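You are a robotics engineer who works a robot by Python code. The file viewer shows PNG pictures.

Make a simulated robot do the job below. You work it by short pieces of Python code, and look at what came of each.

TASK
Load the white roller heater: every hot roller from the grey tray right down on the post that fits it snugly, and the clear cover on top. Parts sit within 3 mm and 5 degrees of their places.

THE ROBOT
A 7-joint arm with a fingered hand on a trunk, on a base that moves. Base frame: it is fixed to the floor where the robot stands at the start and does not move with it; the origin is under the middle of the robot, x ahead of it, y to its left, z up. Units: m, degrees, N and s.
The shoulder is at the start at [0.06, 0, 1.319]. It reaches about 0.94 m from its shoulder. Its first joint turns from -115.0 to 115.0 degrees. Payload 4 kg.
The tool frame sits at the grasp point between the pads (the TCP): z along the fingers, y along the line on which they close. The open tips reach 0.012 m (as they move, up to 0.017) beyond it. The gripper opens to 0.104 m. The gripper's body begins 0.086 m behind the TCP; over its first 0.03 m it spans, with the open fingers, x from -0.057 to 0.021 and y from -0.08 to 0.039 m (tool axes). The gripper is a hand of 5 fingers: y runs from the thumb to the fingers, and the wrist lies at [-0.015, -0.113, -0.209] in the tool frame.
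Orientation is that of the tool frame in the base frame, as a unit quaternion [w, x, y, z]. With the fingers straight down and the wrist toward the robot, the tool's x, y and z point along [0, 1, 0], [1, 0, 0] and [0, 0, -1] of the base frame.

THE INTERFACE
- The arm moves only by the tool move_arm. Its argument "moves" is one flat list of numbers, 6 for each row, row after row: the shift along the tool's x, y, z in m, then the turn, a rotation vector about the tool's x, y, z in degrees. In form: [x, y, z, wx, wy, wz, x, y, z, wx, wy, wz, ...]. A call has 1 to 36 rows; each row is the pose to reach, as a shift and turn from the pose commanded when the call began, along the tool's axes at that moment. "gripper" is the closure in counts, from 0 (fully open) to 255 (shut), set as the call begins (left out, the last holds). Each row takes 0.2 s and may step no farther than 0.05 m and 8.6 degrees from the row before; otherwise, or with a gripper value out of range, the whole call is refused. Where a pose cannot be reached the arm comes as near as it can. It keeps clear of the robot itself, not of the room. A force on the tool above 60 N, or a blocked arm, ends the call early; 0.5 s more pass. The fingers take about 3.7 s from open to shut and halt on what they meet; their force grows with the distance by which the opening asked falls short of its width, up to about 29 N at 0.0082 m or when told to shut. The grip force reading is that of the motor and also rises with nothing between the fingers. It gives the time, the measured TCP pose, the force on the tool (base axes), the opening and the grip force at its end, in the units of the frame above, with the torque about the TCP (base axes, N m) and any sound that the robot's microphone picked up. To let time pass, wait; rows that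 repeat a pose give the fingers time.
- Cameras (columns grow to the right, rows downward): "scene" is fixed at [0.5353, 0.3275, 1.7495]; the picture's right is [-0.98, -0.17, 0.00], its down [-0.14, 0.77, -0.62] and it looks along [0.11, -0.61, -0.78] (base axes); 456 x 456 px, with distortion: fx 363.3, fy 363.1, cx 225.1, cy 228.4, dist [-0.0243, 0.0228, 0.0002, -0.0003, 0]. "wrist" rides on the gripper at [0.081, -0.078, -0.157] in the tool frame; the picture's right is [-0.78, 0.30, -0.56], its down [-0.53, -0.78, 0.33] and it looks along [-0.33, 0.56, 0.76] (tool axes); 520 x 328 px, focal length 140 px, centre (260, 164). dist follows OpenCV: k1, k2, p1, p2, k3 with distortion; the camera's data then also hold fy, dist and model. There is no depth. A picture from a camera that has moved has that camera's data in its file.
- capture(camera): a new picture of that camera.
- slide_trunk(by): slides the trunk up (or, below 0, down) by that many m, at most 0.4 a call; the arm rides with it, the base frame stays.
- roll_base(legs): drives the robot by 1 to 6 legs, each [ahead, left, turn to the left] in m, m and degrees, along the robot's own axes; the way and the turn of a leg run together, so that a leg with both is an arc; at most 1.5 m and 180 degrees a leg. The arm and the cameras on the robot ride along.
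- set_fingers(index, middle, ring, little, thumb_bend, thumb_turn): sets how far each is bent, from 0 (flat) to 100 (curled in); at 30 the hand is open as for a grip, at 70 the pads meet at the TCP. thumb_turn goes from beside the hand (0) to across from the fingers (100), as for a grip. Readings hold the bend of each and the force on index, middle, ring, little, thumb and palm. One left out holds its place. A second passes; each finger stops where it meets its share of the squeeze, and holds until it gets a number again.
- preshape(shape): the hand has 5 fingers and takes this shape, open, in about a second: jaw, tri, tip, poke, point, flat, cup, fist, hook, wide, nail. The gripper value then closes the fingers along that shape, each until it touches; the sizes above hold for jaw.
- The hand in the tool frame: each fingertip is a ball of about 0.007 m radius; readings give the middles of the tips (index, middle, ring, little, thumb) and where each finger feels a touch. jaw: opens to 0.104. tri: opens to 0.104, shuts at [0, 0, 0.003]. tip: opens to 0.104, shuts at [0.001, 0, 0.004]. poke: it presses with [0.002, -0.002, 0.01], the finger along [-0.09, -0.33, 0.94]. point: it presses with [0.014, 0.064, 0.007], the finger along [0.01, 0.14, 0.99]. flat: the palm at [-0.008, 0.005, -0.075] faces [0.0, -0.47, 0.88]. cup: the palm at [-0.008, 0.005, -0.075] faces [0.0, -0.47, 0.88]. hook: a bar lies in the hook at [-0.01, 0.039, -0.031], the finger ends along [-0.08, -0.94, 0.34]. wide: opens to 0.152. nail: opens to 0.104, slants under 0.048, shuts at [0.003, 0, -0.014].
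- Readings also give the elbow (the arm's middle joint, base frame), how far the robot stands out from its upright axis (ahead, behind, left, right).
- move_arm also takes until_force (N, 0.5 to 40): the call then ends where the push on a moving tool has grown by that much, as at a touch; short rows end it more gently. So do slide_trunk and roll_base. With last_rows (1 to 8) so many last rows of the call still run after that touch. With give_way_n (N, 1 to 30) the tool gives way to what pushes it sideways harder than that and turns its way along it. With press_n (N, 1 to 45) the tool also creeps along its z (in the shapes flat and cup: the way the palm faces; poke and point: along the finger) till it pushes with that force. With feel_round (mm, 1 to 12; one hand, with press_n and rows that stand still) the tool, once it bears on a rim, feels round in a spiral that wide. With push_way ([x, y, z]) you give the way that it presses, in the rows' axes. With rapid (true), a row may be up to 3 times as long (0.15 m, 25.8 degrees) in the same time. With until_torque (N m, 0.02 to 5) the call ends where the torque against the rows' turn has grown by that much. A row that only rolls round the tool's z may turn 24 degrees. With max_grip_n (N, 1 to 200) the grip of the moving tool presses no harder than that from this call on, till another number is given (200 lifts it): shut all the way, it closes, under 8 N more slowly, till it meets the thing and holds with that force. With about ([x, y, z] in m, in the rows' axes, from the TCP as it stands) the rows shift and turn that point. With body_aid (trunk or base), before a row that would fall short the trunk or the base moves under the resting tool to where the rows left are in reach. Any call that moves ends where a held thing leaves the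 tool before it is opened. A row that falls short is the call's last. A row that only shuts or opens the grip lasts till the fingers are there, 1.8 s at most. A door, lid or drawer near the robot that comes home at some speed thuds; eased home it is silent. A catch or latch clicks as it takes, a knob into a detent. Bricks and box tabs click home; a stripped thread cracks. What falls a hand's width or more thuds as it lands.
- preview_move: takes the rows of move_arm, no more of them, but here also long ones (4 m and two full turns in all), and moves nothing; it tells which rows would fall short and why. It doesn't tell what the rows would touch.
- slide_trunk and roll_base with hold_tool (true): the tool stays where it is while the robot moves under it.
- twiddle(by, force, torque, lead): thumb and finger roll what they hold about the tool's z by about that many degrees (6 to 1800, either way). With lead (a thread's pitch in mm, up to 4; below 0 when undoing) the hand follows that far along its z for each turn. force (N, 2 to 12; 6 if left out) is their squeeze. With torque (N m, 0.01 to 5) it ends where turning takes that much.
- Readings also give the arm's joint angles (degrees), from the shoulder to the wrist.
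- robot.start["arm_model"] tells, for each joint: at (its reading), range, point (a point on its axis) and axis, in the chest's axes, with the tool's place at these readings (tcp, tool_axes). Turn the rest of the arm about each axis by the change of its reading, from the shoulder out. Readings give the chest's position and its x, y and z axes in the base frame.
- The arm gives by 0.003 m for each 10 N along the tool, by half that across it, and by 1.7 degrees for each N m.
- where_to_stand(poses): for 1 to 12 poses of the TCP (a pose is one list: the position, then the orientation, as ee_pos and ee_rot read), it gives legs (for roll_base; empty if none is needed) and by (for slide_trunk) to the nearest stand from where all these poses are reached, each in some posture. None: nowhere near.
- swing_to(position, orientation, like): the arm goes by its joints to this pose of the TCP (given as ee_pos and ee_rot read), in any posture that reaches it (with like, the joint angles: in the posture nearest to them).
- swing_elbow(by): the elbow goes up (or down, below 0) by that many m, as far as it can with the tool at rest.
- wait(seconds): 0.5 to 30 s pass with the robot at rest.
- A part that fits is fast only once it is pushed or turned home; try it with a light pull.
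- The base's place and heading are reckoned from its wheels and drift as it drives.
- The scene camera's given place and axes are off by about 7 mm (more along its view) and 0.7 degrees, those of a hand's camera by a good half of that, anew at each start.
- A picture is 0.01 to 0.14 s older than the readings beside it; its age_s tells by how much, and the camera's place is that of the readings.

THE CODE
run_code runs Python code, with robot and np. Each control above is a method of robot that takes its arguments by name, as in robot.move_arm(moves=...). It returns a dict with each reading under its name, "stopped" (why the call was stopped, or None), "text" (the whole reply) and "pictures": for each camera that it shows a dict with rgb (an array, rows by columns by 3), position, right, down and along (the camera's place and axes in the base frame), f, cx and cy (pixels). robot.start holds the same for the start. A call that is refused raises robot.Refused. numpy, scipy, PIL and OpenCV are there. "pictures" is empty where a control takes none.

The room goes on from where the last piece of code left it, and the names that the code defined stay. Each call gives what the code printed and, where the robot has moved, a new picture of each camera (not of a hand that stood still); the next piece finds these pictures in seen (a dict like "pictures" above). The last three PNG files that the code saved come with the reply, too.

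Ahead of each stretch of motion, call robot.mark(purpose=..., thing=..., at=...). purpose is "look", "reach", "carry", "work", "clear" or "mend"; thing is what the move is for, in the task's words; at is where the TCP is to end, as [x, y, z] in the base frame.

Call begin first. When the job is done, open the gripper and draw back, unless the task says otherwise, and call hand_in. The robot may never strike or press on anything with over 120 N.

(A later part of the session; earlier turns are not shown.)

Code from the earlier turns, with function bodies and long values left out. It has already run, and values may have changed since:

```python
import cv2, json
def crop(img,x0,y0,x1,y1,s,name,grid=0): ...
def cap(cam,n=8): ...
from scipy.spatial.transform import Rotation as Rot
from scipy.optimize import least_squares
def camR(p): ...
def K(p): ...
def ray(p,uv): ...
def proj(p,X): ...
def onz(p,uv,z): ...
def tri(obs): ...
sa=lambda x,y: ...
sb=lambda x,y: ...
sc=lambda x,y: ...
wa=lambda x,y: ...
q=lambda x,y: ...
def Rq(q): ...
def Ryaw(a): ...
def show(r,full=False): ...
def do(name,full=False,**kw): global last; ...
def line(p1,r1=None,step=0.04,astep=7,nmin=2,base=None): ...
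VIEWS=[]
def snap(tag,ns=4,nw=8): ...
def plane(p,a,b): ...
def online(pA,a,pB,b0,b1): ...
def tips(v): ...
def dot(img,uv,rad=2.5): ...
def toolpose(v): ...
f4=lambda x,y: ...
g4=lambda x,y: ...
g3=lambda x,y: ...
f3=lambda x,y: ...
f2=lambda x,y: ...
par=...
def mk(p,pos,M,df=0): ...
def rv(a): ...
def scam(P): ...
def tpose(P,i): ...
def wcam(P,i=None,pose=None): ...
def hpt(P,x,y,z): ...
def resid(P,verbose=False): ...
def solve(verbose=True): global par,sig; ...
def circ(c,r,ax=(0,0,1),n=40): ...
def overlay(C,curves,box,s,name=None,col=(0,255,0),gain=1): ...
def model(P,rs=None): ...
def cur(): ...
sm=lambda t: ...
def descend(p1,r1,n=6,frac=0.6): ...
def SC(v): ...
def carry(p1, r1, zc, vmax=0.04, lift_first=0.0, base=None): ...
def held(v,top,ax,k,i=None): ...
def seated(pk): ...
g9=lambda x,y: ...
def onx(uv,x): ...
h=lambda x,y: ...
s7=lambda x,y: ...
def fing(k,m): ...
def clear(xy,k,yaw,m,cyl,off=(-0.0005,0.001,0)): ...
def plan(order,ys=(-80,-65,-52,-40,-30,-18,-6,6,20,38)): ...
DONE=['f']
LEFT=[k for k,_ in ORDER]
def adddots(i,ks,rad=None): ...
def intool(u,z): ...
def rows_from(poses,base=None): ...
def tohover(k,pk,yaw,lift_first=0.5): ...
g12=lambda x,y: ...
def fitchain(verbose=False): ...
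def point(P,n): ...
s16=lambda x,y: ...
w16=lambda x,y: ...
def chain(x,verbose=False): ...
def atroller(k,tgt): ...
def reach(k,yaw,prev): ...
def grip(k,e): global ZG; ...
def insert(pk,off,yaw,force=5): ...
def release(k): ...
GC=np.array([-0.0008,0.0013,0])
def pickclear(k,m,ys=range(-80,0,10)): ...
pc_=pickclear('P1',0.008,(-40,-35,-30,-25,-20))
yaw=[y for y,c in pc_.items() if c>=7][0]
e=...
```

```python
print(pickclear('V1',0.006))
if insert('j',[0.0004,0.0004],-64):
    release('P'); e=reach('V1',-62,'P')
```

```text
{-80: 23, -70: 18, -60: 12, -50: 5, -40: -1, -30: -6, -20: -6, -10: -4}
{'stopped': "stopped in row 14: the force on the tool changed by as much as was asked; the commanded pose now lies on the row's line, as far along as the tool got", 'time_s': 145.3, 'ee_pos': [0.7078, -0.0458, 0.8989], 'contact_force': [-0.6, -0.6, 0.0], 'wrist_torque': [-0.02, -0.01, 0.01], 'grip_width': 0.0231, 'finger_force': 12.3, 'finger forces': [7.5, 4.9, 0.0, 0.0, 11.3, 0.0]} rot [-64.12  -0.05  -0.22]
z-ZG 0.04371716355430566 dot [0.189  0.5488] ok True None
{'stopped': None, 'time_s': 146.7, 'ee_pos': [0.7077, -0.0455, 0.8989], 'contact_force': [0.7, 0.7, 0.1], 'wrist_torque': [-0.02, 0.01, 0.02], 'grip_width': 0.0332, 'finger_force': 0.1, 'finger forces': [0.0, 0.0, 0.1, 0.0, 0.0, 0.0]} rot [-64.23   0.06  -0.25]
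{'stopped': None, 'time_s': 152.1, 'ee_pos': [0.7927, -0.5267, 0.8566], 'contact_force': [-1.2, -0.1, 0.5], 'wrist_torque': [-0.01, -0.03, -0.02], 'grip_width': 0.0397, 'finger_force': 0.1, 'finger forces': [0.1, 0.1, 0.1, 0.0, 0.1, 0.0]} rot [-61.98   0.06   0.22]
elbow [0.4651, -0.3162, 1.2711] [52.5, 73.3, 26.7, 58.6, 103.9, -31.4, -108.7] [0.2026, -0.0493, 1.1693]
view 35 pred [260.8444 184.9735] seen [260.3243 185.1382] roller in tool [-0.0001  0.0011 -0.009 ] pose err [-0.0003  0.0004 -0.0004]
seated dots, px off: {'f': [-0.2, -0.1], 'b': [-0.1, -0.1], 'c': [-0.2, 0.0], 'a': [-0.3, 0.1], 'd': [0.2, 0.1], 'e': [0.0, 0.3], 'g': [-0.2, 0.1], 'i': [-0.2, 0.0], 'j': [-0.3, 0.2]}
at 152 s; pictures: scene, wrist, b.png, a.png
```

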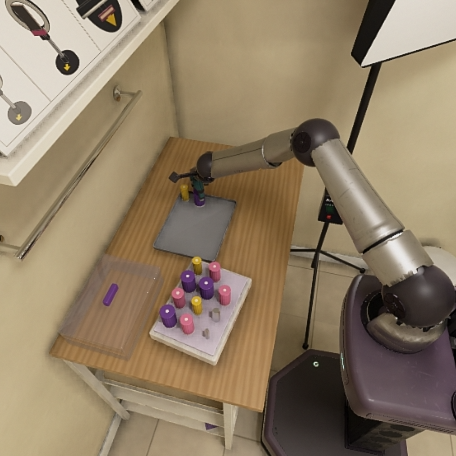

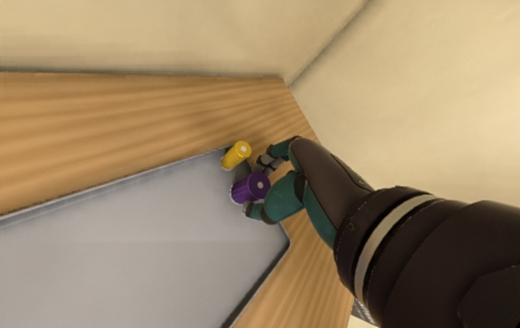

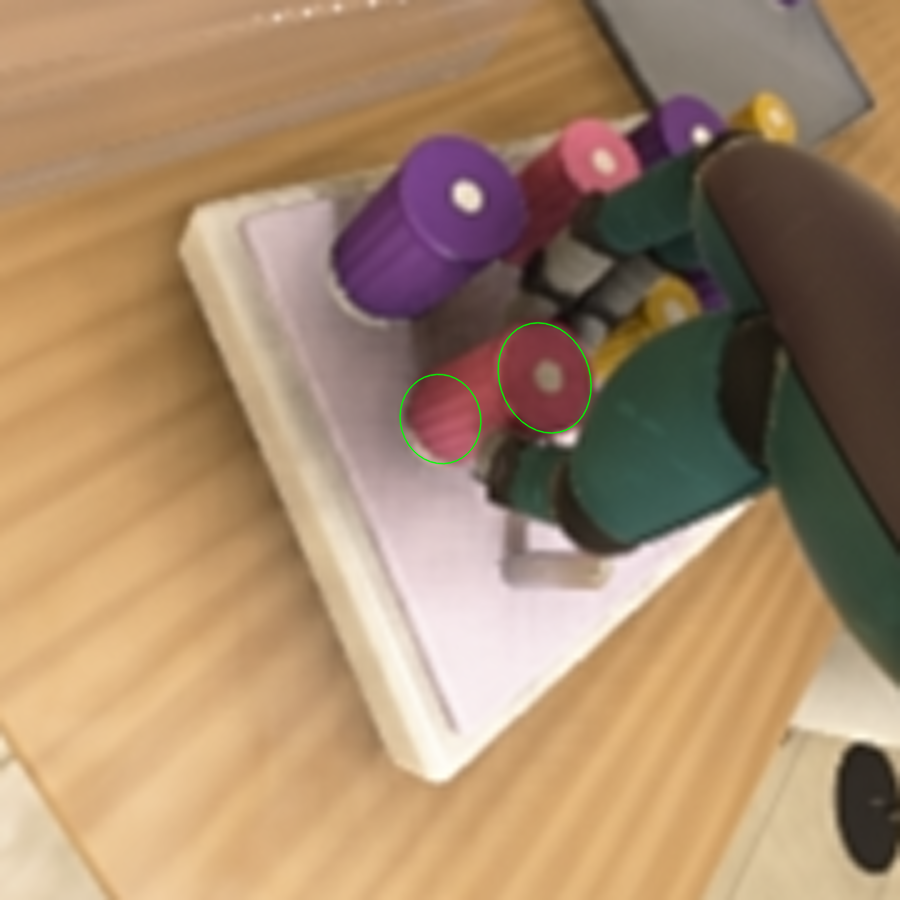

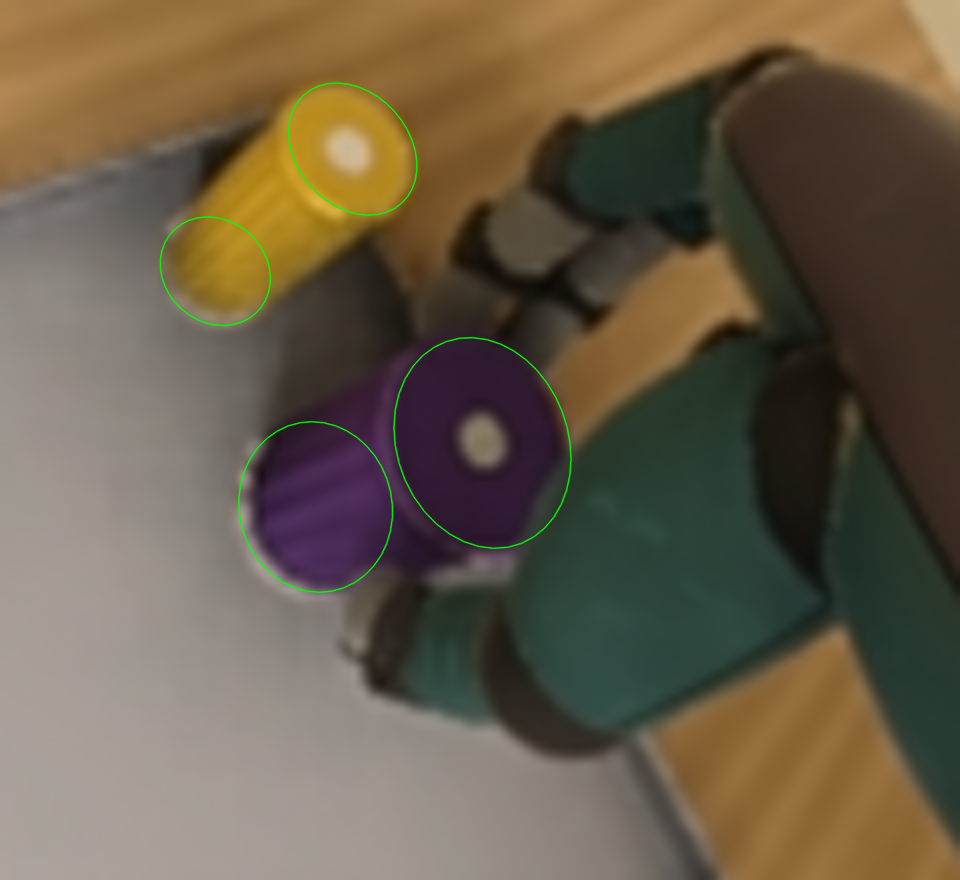

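```python
grip('V1',GC); top=tohover('V1','h',-58,0.45)
```

```text
{'stopped': None, 'time_s': 153.3, 'ee_pos': [0.7926, -0.5267, 0.8564], 'contact_force': [-0.4, 0.6, 0.8], 'wrist_torque': [0.02, 0.0, -0.02], 'grip_width': 0.0319, 'finger_force': 12.7, 'finger forces': [5.1, 5.2, 0.0, 0.0, 10.5, 0.1]} rot [-61.98   0.06   0.22]
held dot [260.8546 185.2095] [[0.0068, 0.0186, 0.004], [-0.008, 0.0168, 0.0042], None, None, [-0.0005, -0.0172, 0.0029]] 0.8553993481783175
{'stopped': None, 'time_s': 159.0, 'ee_pos': [0.6437, -0.0884, 0.959], 'contact_force': [-0.5, 0.3, -1.0], 'wrist_torque': [0.0, -0.01, 0.04], 'grip_width': 0.0315, 'finger_force': 12.3, 'finger forces': [5.4, 5.2, 0.0, 0.0, 10.4, 0.0]} rot [-58.06   0.17   0.19]
elbow [0.4319, -0.1242, 1.465] [23.3, 32.3, 36.8, 126.9, 93.4, -51.3, -41.7] [[0.0065, 0.0183, 0.0042], [-0.0065, 0.0173, 0.0042], None, None, [-0.0015, -0.0193, 0.0033]]
view 36 dot [260.9688 185.4504] [-0.0014  0.0015 -0.0086] pose err [-0.0001 -0.0016  0.0007]
at 159 s; pictures: scene, wrist, a.png, b.png, c.png
```

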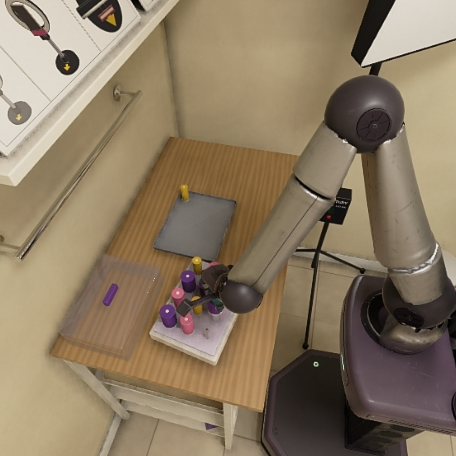

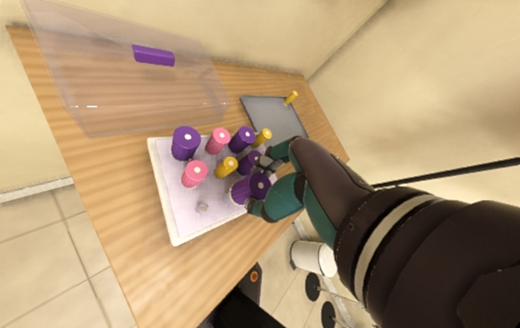

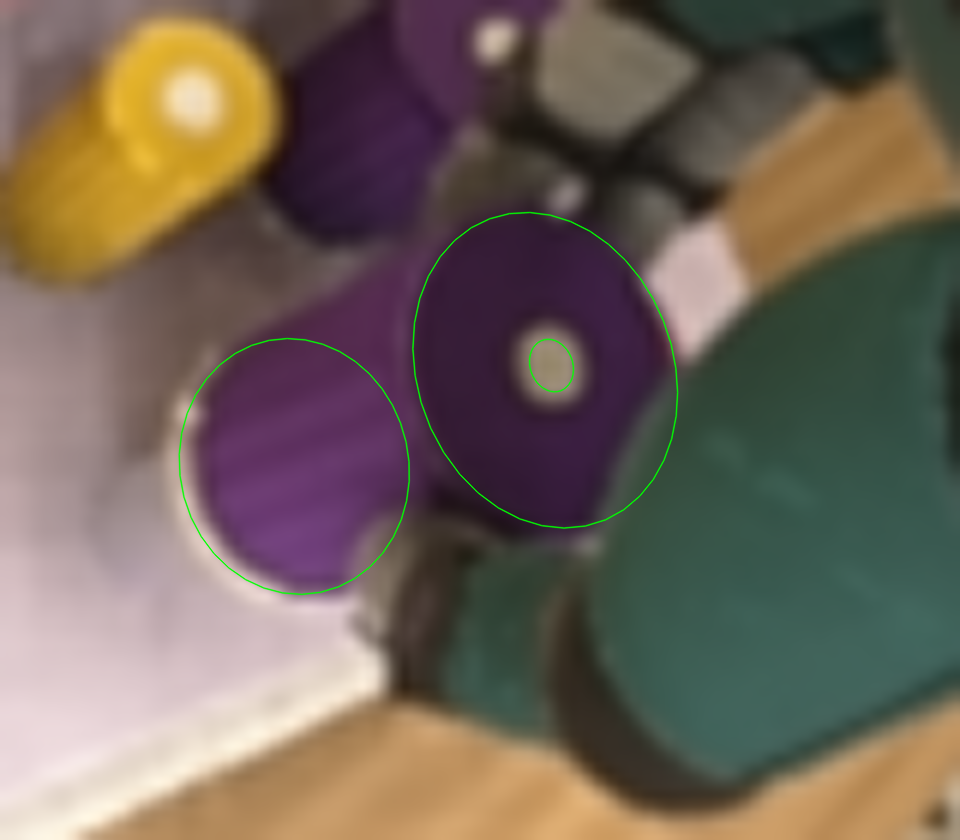

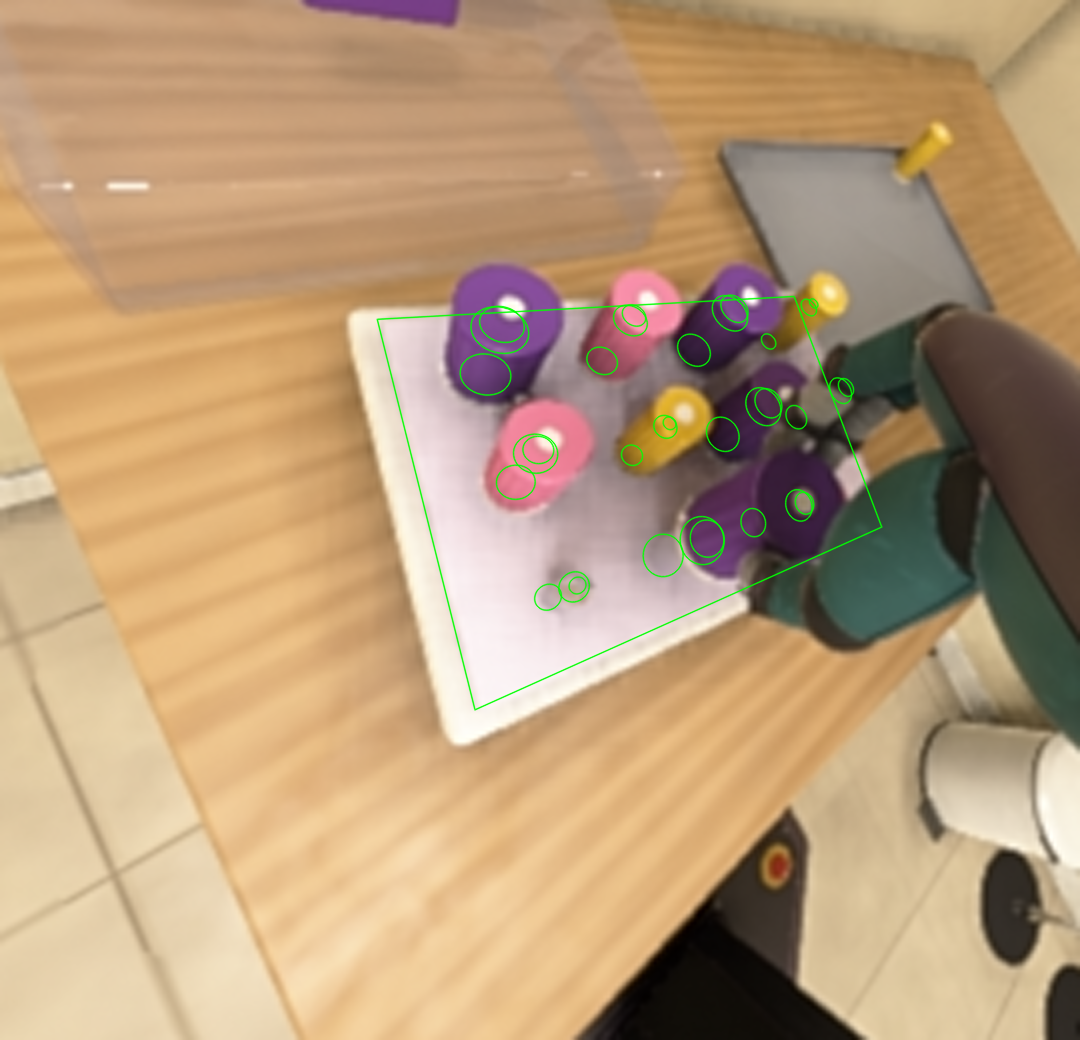

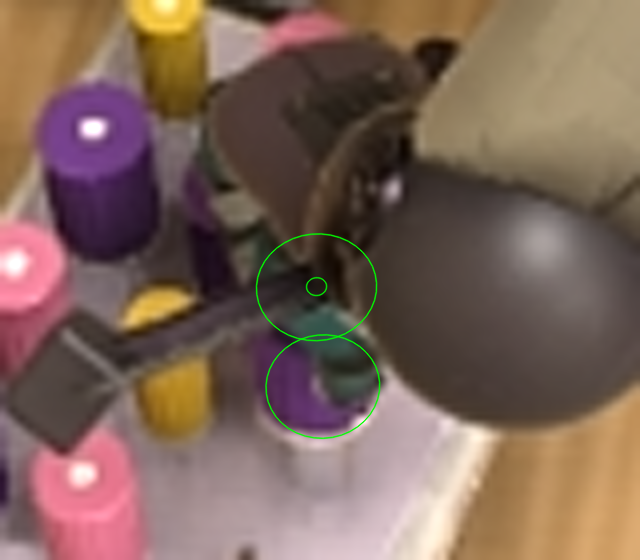

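```python
if insert('h',[-0.0007,0.0006],-58):
    release('V'); e=reach('Y1',-54,'V')
```

```text
{'stopped': "stopped in row 14: the force on the tool changed by as much as was asked; the commanded pose now lies on the row's line, as far along as the tool got", 'time_s': 162.4, 'ee_pos': [0.644, -0.0872, 0.8992], 'contact_force': [-0.6, -0.6, -1.2], 'wrist_torque': [-0.04, 0.01, 0.01], 'grip_width': 0.032, 'finger_force': 12.4, 'finger forces': [5.3, 6.0, 0.1, 0.0, 10.6, 0.0]} rot [-58.06   0.17   0.19]
z-ZG 0.043502203332413725 dot [0.4452 0.2042] ok True None
{'stopped': None, 'time_s': 163.6, 'ee_pos': [0.644, -0.0869, 0.8995], 'contact_force': [-0.2, 0.1, -0.2], 'wrist_torque': [0.01, -0.02, 0.0], 'grip_width': 0.0389, 'finger_force': 0.1, 'finger forces': [0.0, 0.0, 0.1, 0.0, 0.1, 0.0]} rot [-58.06   0.17   0.19]
{'stopped': None, 'time_s': 169.4, 'ee_pos': [0.8473, -0.5382, 0.8576], 'contact_force': [0.5, -0.6, 0.4], 'wrist_torque': [0.01, 0.0, -0.05], 'grip_width': 0.0395, 'finger_force': 0.0, 'finger forces': [0.0, 0.0, 0.1, 0.0, 0.1, 0.0]} rot [-54.11  -0.11   0.04]
elbow [0.4806, -0.3183, 1.2177] [50.6, 82.2, 35.9, 41.1, 109.9, -34.9, -131.0] [0.203, -0.0503, 1.1693]
view 38 pred [260.7503 186.1748] seen [260.1638 186.646 ] roller in tool [-0.0013 -0.0002 -0.0077] pose err [0.0012 0.0003 0.0009]
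seated dots, px off: {'f': [-0.3, -0.1], 'b': [-0.1, -0.1], 'c': [-0.2, 0.0], 'a': [-0.3, 0.2], 'd': [0.2, 0.1], 'e': [0.0, 0.3], 'g': [-0.3, 0.1], 'i': [-0.2, 0.0], 'j': [-0.3, 0.2], 'h': [-0.3, 0.3]}
at 169 s; pictures: scene, wrist, b.png, a.png
```

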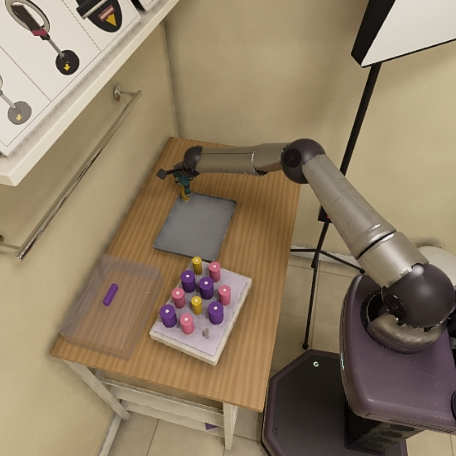

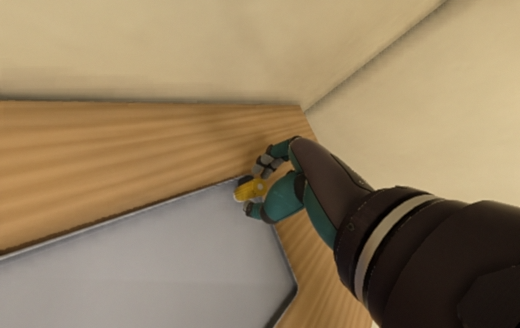

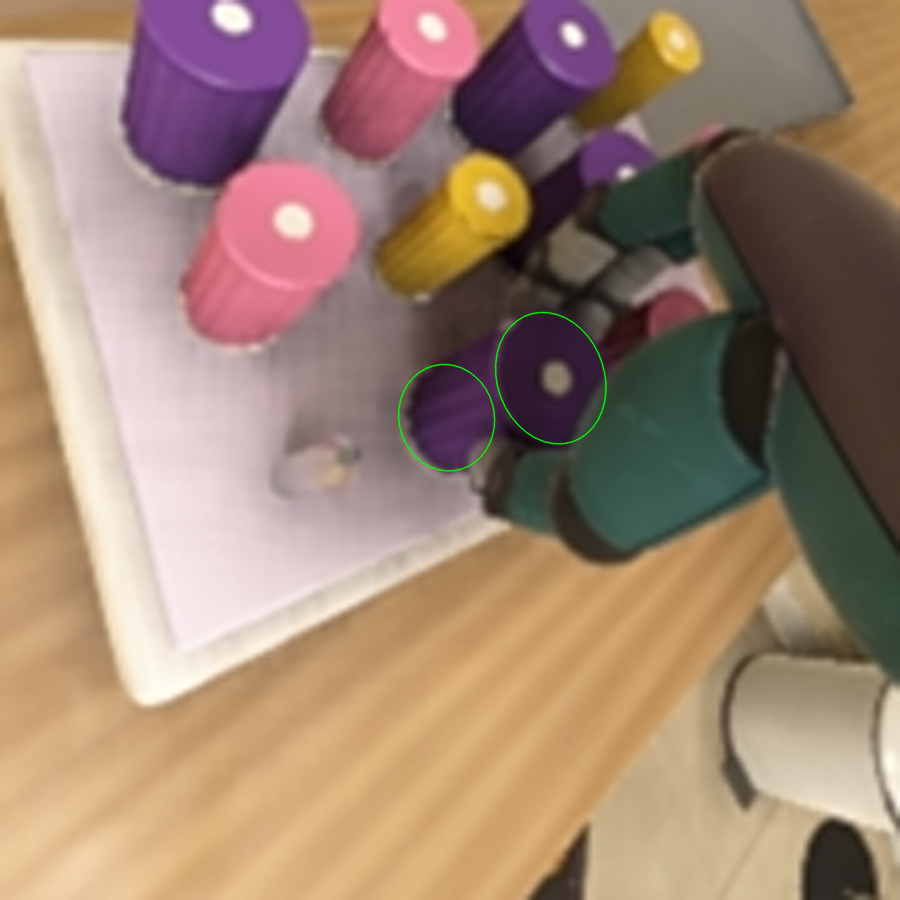

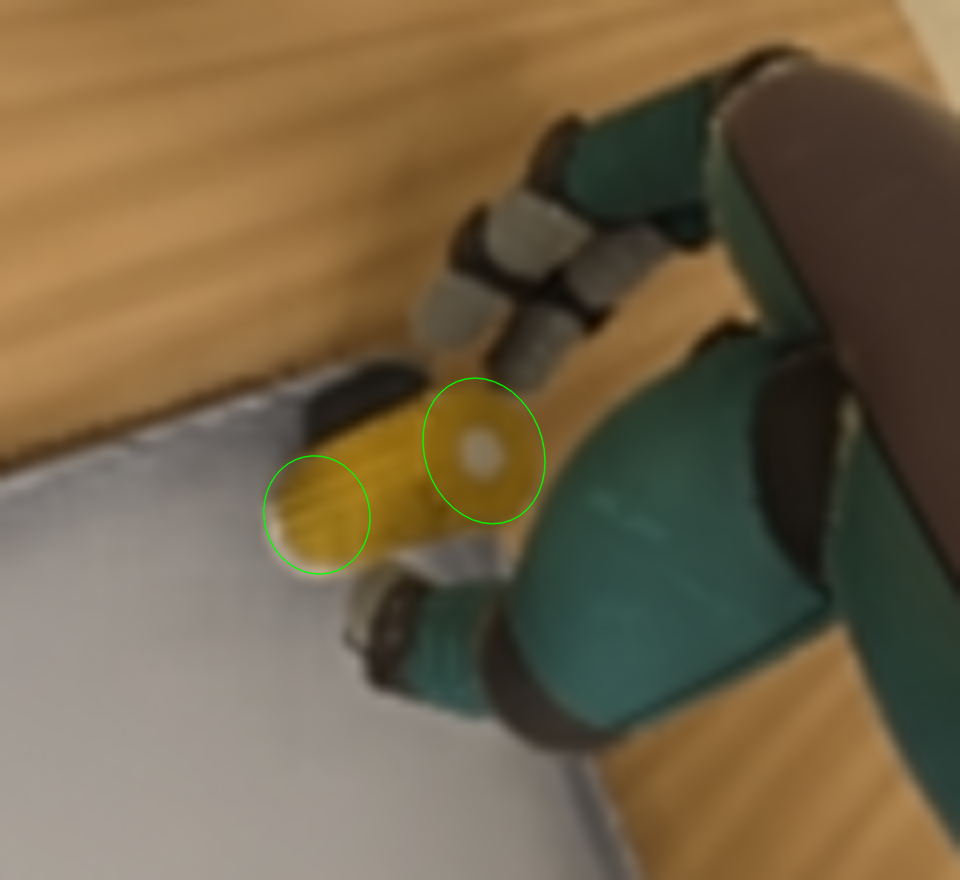

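```python
VIEWS[38]['s']=cap('scene',12)
grip('Y1',e); top=tohover('Y1','k',-57,0.4)
```

```text
{'stopped': None, 'time_s': 170.7, 'ee_pos': [0.8461, -0.538, 0.857], 'contact_force': [0.1, 0.6, 0.2], 'wrist_torque': [-0.01, 0.0, 0.04], 'grip_width': 0.0192, 'finger_force': 6.6, 'finger forces': [1.3, 2.3, 0.0, 0.0, 3.7, 0.0]} rot [-54.11  -0.11   0.04]
held dot [259.3503 186.3114] [[0.0058, 0.0106, 0.0036], [-0.0042, 0.0108, 0.0028], None, None, [-0.0002, -0.0126, 0.0024]] 0.8570025689918168
Traceback (most recent call last):
  File "code45", line 3, in <module>
    grip('Y1',e); top=tohover('Y1','k',-57,0.4)
    ~~~~^^^^^^^^
  File "code31", line 9, in grip
    ff=r['finger forces']; assert ff[4]>7 and min(ff[:2])>2,ff
                                  ^^^^^^^^^^^^^^^^^^^^^^^^^
AssertionError: [1.3, 2.3, 0.0, 0.0, 3.7, 0.0]
at 171 s; pictures: scene, wrist
```

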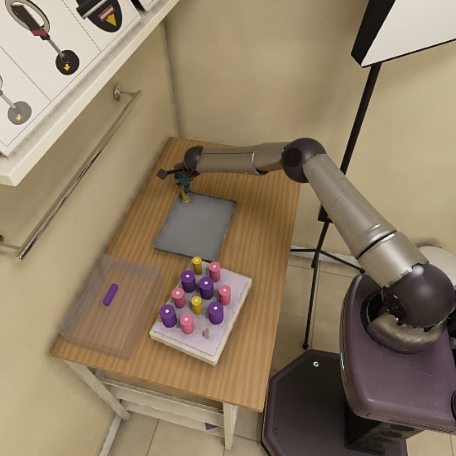

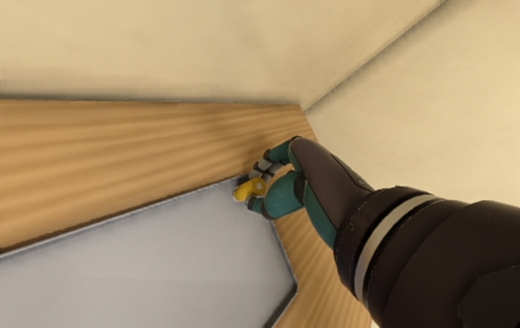

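```python
LEFT.remove('Y1'); top=tohover('Y1','k',-57,0.4)
```

```text
{'stopped': None, 'time_s': 177.0, 'ee_pos': [0.656, -0.0325, 0.9565], 'contact_force': [0.1, 1.0, -0.5], 'wrist_torque': [0.0, -0.03, -0.02], 'grip_width': 0.0176, 'finger_force': 10.5, 'finger forces': [3.8, 6.2, 0.0, 0.1, 10.2, 0.1]} rot [-56.65   0.08  -0.14]
elbow [0.4548, -0.1012, 1.4528] [14.7, 35.2, 38.1, 122.9, 97.7, -56.6, -40.1] [[0.0065, 0.0115, 0.0029], [-0.0068, 0.0103, 0.0029], None, None, [-0.0006, -0.0119, 0.0021]]
view 39 dot [260.0714 186.0826] [-0.0004 -0.0001 -0.0086] pose err [-0.0005 -0.0004 -0.0017]
at 177 s; pictures: scene, wrist, a.png, b.png, c.png
```

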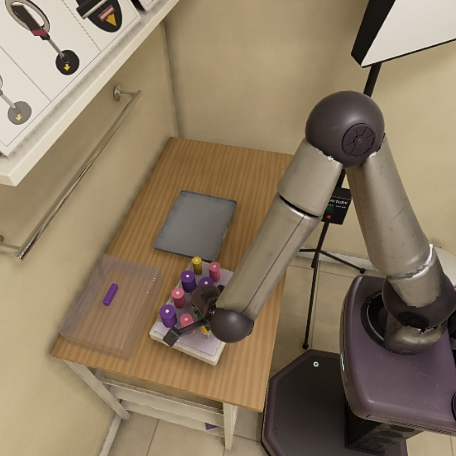

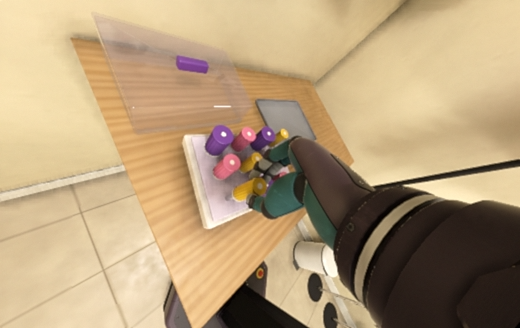

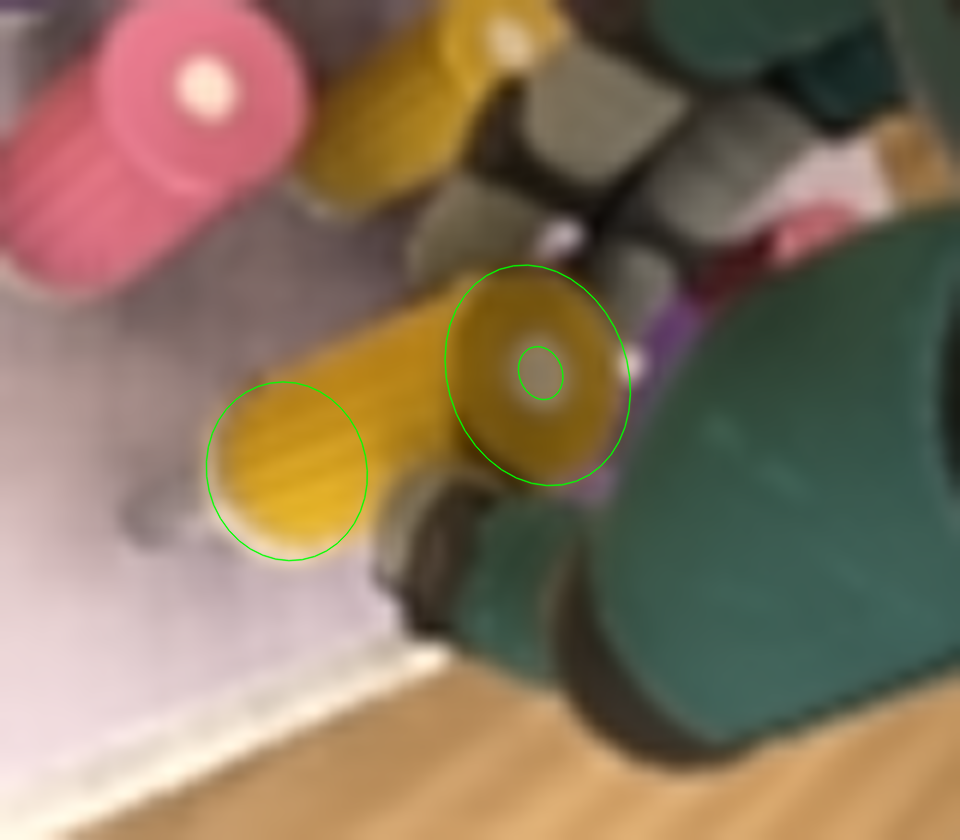

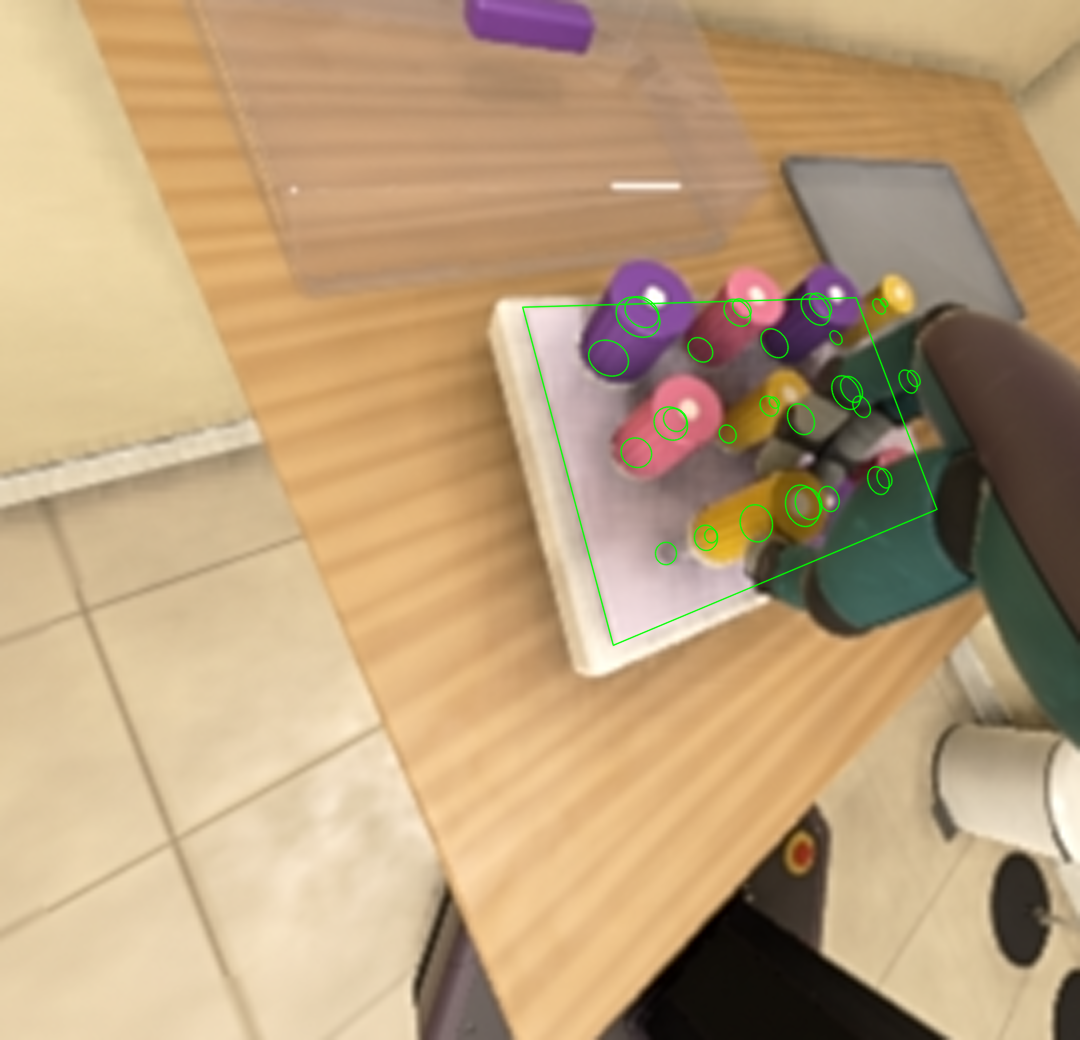

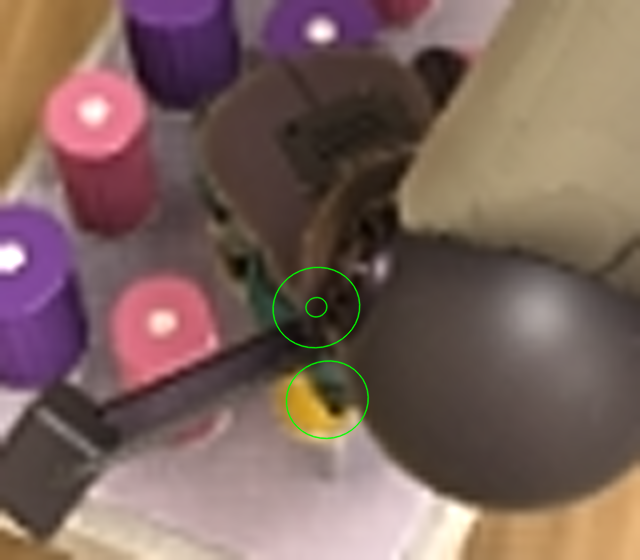

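```python
if insert('k',[-0.001,0.0005],-57): release('Y')
for i,v in enumerate(VIEWS): print(i,v['tag'],end='; ')
cov=dict(c=np.array([0.9275,-0.085]),yaw=-6.0,hx=0.089,hy=0.124,z0=0.795,z1=0.877,ax=0.008,ay=0.028,z2=0.900)
def boxc(c,yaw,hx,hy,z0,z1):
    Rm=Rot.from_euler('z',yaw,degrees=True); P=lambda x,y,z:Rm.apply([x,y,0])+[c[0],c[1],z]; s=[(1,1),(1,-1),(-1,-1),(-1,1),(1,1)]
    cv=[np.array([P(a*hx,b*hy,z),P(a2*hx,b2*hy,z)]) for z in(z0,z1) for (a,b),(a2,b2) in zip(s[:-1],s[1:])]
    return cv+[np.array([P(a*hx,b*hy,z0),P(a*hx,b*hy,z1)]) for a,b in s[:4]]
def covm(c): return boxc(c['c'],c['yaw'],c['hx'],c['hy'],c['z0'],c['z1'])+boxc(c['c'],c['yaw'],c['ax'],c['ay'],c['z1'],c['z2'])
overlay(wcam(par,30),covm(cov),(105,55,285,190),7,'a.png')
overlay(wcam(par,14),covm(cov),(15,20,250,190),5.5,'b.png')
overlay(wcam(par,9),covm(cov),(175,40,320,180),8,'c.png');
```

```text
{'stopped': "stopped in row 13: the force on the tool changed by as much as was asked; the commanded pose now lies on the row's line, as far along as the tool got", 'time_s': 180.2, 'ee_pos': [0.6561, -0.0325, 0.9019], 'contact_force': [-1.4, -0.9, 0.2], 'wrist_torque': [-0.02, 0.07, 0.01], 'grip_width': 0.0183, 'finger_force': 12.4, 'finger forces': [4.0, 7.8, 0.0, 0.1, 11.3, 0.0]} rot [-56.76   0.08  -0.14]
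z-ZG 0.0440051017209806 dot [-0.0206 -0.0405] ok True None
{'stopped': None, 'time_s': 181.6, 'ee_pos': [0.6566, -0.0318, 0.9008], 'contact_force': [-0.2, -0.2, -0.2], 'wrist_torque': [0.0, -0.01, 0.02], 'grip_width': 0.026, 'finger_force': 0.1, 'finger forces': [0.0, 0.0, 0.1, 0.0, 0.0, 0.0]} rot [-56.76   0.08  -0.14]
0 start; 1 front; 2 low; 3 heater; 4 hoverP4; 5 atP4; 6 gripP4; 7 hover f; 8 in f; 9 pressed f; 10 at P2; 11 hover b; 12 in b; 13 at V3; 14 hover c; 15 in c; 16 at Y2; 17 at Y2; 18 hover a; 19 in a; 20 at V4; 21 hover d; 22 in d; 23 at P3; 24 hover e; 25 in e; 26 at Y3; 27 hover g; 28 in g; 29 at V2; 30 hover i; 31 in i; 32 at P1; 33 hover j; 34 in j; 35 at V1; 36 hover h; 37 in h; 38 at Y1; 39 hover k; 40 in k;
at 182 s; pictures: scene, wrist, a.png, b.png, c.png
```

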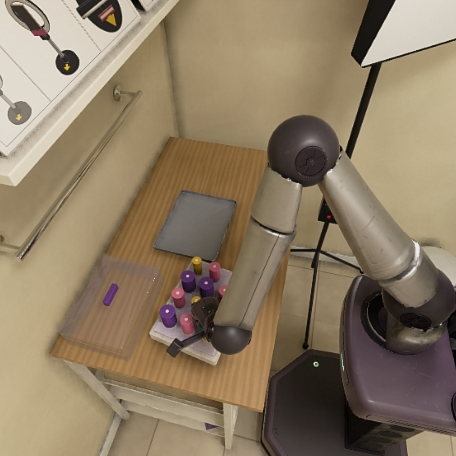

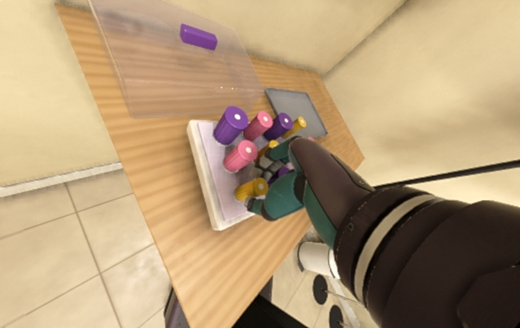

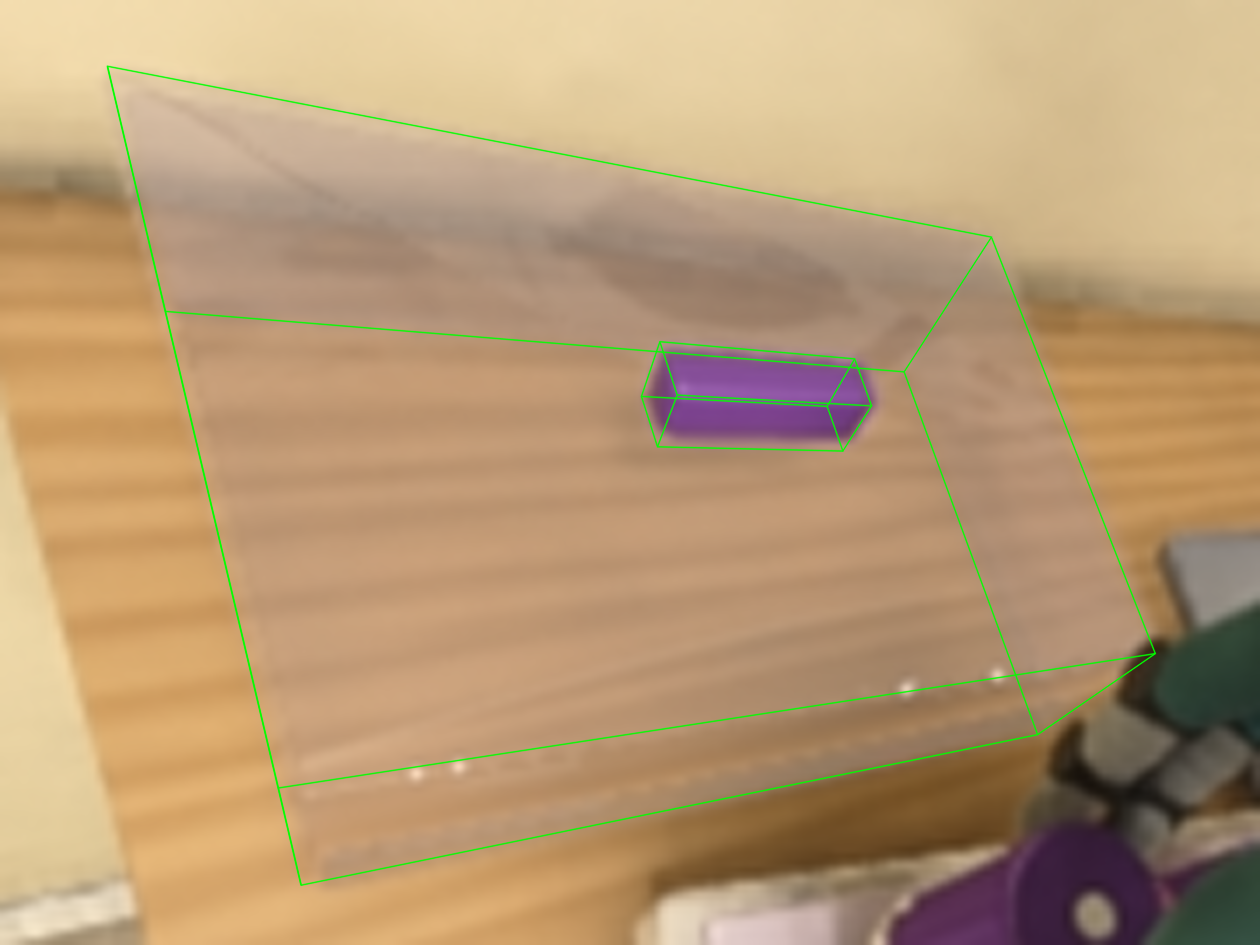

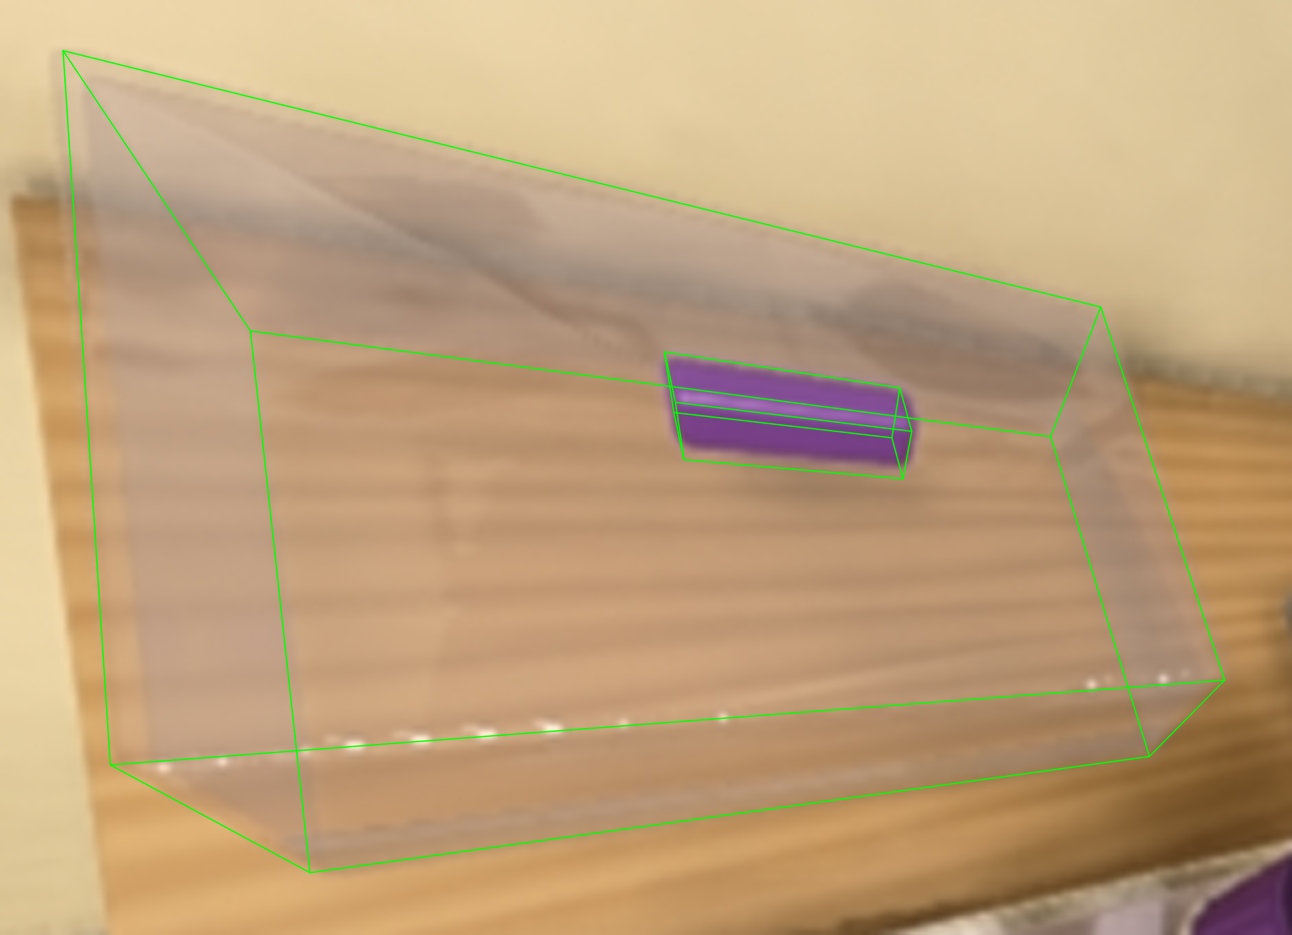

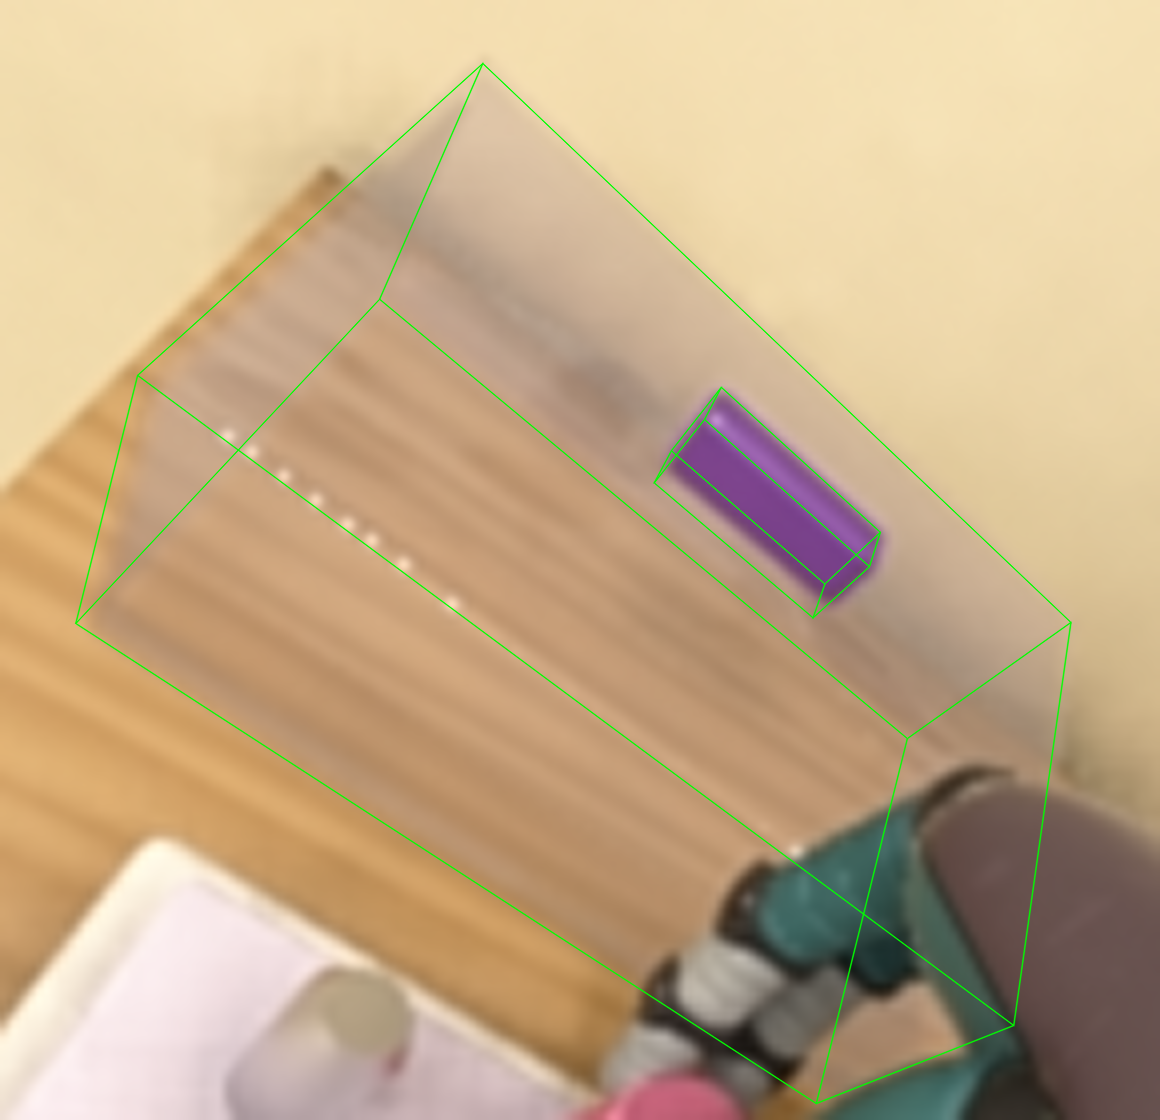

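```python
from scipy.ndimage import map_coordinates, gaussian_filter1d
HM=np.zeros((328,520),np.uint8); cv2.fillPoly(HM,[np.array([(222,195),(246,150),(295,128),(335,148),(375,182),(520,190),(520,328),(335,328),(325,255),(295,225),(255,232)])],1)
def boxedges(c,Rm,hx,hy,z0,z1):
    # list of (name, A, B, n1, n2) ; c is 3D origin, z relative
    E=[];lo=np.array([-hx,-hy,z0]);hi=np.array([hx,hy,z1]);M=Rm.as_matrix()
    for ax in range(3):
        o=[a for a in range(3) if a!=ax]
        for s1 in(-1,1):
            for s2 in(-1,1):
                A=np.zeros(3);A[o[0]]=(hi if s1>0 else lo)[o[0]];A[o[1]]=(hi if s2>0 else lo)[o[1]];B=A.copy();A[ax]=lo[ax];B[ax]=hi[ax]
                E.append(((ax,s1,s2),c+M@A,c+M@B,M[:,o[0]]*s1,M[:,o[1]]*s2))
    return E
def measure(C,E,feat,thr,W=4,nseg=3,mask=None,sel=None):
    F=feat(C['rgb']); out=[]
    for j,(nm,A,B,n1,n2) in enumerate(E):
        if sel and not sel(nm): continue
        vv=C['position']-A; f1,f2=vv@n1,vv@n2
        if f1*f2>0: continue
        for s in range(nseg):
            t=0.1+0.8*(s+np.linspace(0,1,15))/nseg; X=A+np.outer(t,B-A)
            if ((X-C['position'])@C['along']).min()<0.04: continue
            uv=proj(C,X); d=uv[-1]-uv[0]
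            if np.linalg.norm(d)<1.5: continue
            d/=np.linalg.norm(d); n=np.array([-d[1],d[0]])
            if (proj(C,X[7]+0.001*(n1+n2))[0]-uv[7])@n<0: n=-n
            h,w=F.shape
            if uv.min()<W+1 or uv[:,0].max()>w-W-1 or uv[:,1].max()>h-W-1: continue
            if mask is not None and mask[uv[:,1].astype(int),uv[:,0].astype(int)].any(): continue
            o=np.arange(-W-1,W+1.01,0.1); pts=uv[:,None]+o[None,:,None]*n-0.5
            pr=map_coordinates(F,[pts[...,1],pts[...,0]],order=1,mode='nearest').mean(0); g=-gaussian_filter1d(pr,5,order=1)*10; g[:10]=0;g[-10:]=0
            k=g.argmax()
            if g[k]>thr and 11<k<len(o)-12: out.append((C,j,uv[7]+o[k]*n,o[k],g[k]))
    return out
def eres(M,E):
    r=[]
    for C,j,u,_,_ in M:
        o,d=ray(C,u); n=np.cross(E[j][1]-o,E[j][2]-o); n/=np.linalg.norm(n); r.append(d@n*C['f'])
    return np.array(r)
fcov=lambda im:im[...,2]/(im[...,0]+1); fhan=lambda im:-im[...,1]/255
ids=[i for i in range(3,41) if i not in(6,8)]
CAM={i:wcam(par,i) for i in ids}; CAM['s']=SC(VIEWS[38])
Ec=lambda x:boxedges(np.r_[x[0],x[1],0],rv([0,0,x[2]]),x[3],x[4],x[5],x[6])
for nm,x,ft,thr,ns in[('cover',np.array([0.9275,-0.085,-6,0.089,0.124,0.795,0.878]),fcov,0.015,3),('handle',np.array([0.9275,-0.085,-6,0.007,0.028,0.88,0.9]),fhan,0.05,2)]:
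    for W in(4,2.5,2):
        M=sum([measure(C,Ec(x),ft,thr,W,ns,None if i=='s' else HM) for i,C in CAM.items()],[])
        s=least_squares(lambda x:eres(M,Ec(x)),x,loss='cauchy',f_scale=0.4,x_scale=[.001,.001,.3,.001,.001,.001,.001]); x=s.x
    print(nm,len(M),x,np.median(abs(s.fun)),0.4*np.sqrt(np.diag(np.linalg.inv(s.jac.T@s.jac)))); globals()['X'+nm]=x
s=SC(VIEWS[38]); U={j:onz(s,dot(s['rgb'],proj(s,point(par,'t'+j)+[0,0,0.0135])[0],2.5),0.9088)[:2] for j in DONE[:-1]}
def fh(x): Q=dict(par);Q['heat']=np.r_[x,par['heat'][3:]]; return np.concatenate([point(Q,'t'+j)[:2]-U[j] for j in U])
o=least_squares(fh,par['heat'][:3],x_scale=[.001,.001,.3]); print('heater by dots',o.x,par['heat'],o.fun.std())
```

```text
cover 294 [ 0.9284 -0.0858 -5.0594  0.0885  0.1231  0.7961  0.8806] 0.282399703640389 [0.0004 0.0002 0.14   0.0004 0.0002 0.0006 0.0004]
handle 273 [ 0.9268 -0.0857 -4.6469  0.0068  0.0289  0.8826  0.9013] 0.1586004897473515 [0.0003 0.0001 0.7106 0.0003 0.0001 0.0004 0.0003]
heater by dots [  0.6904  -0.1274 -13.1426] [  0.69    -0.1278 -12.9873   0.0538   0.056    0.8953] 0.0003828776510236278
at 182 s; pictures: none, as the robot has not moved
```

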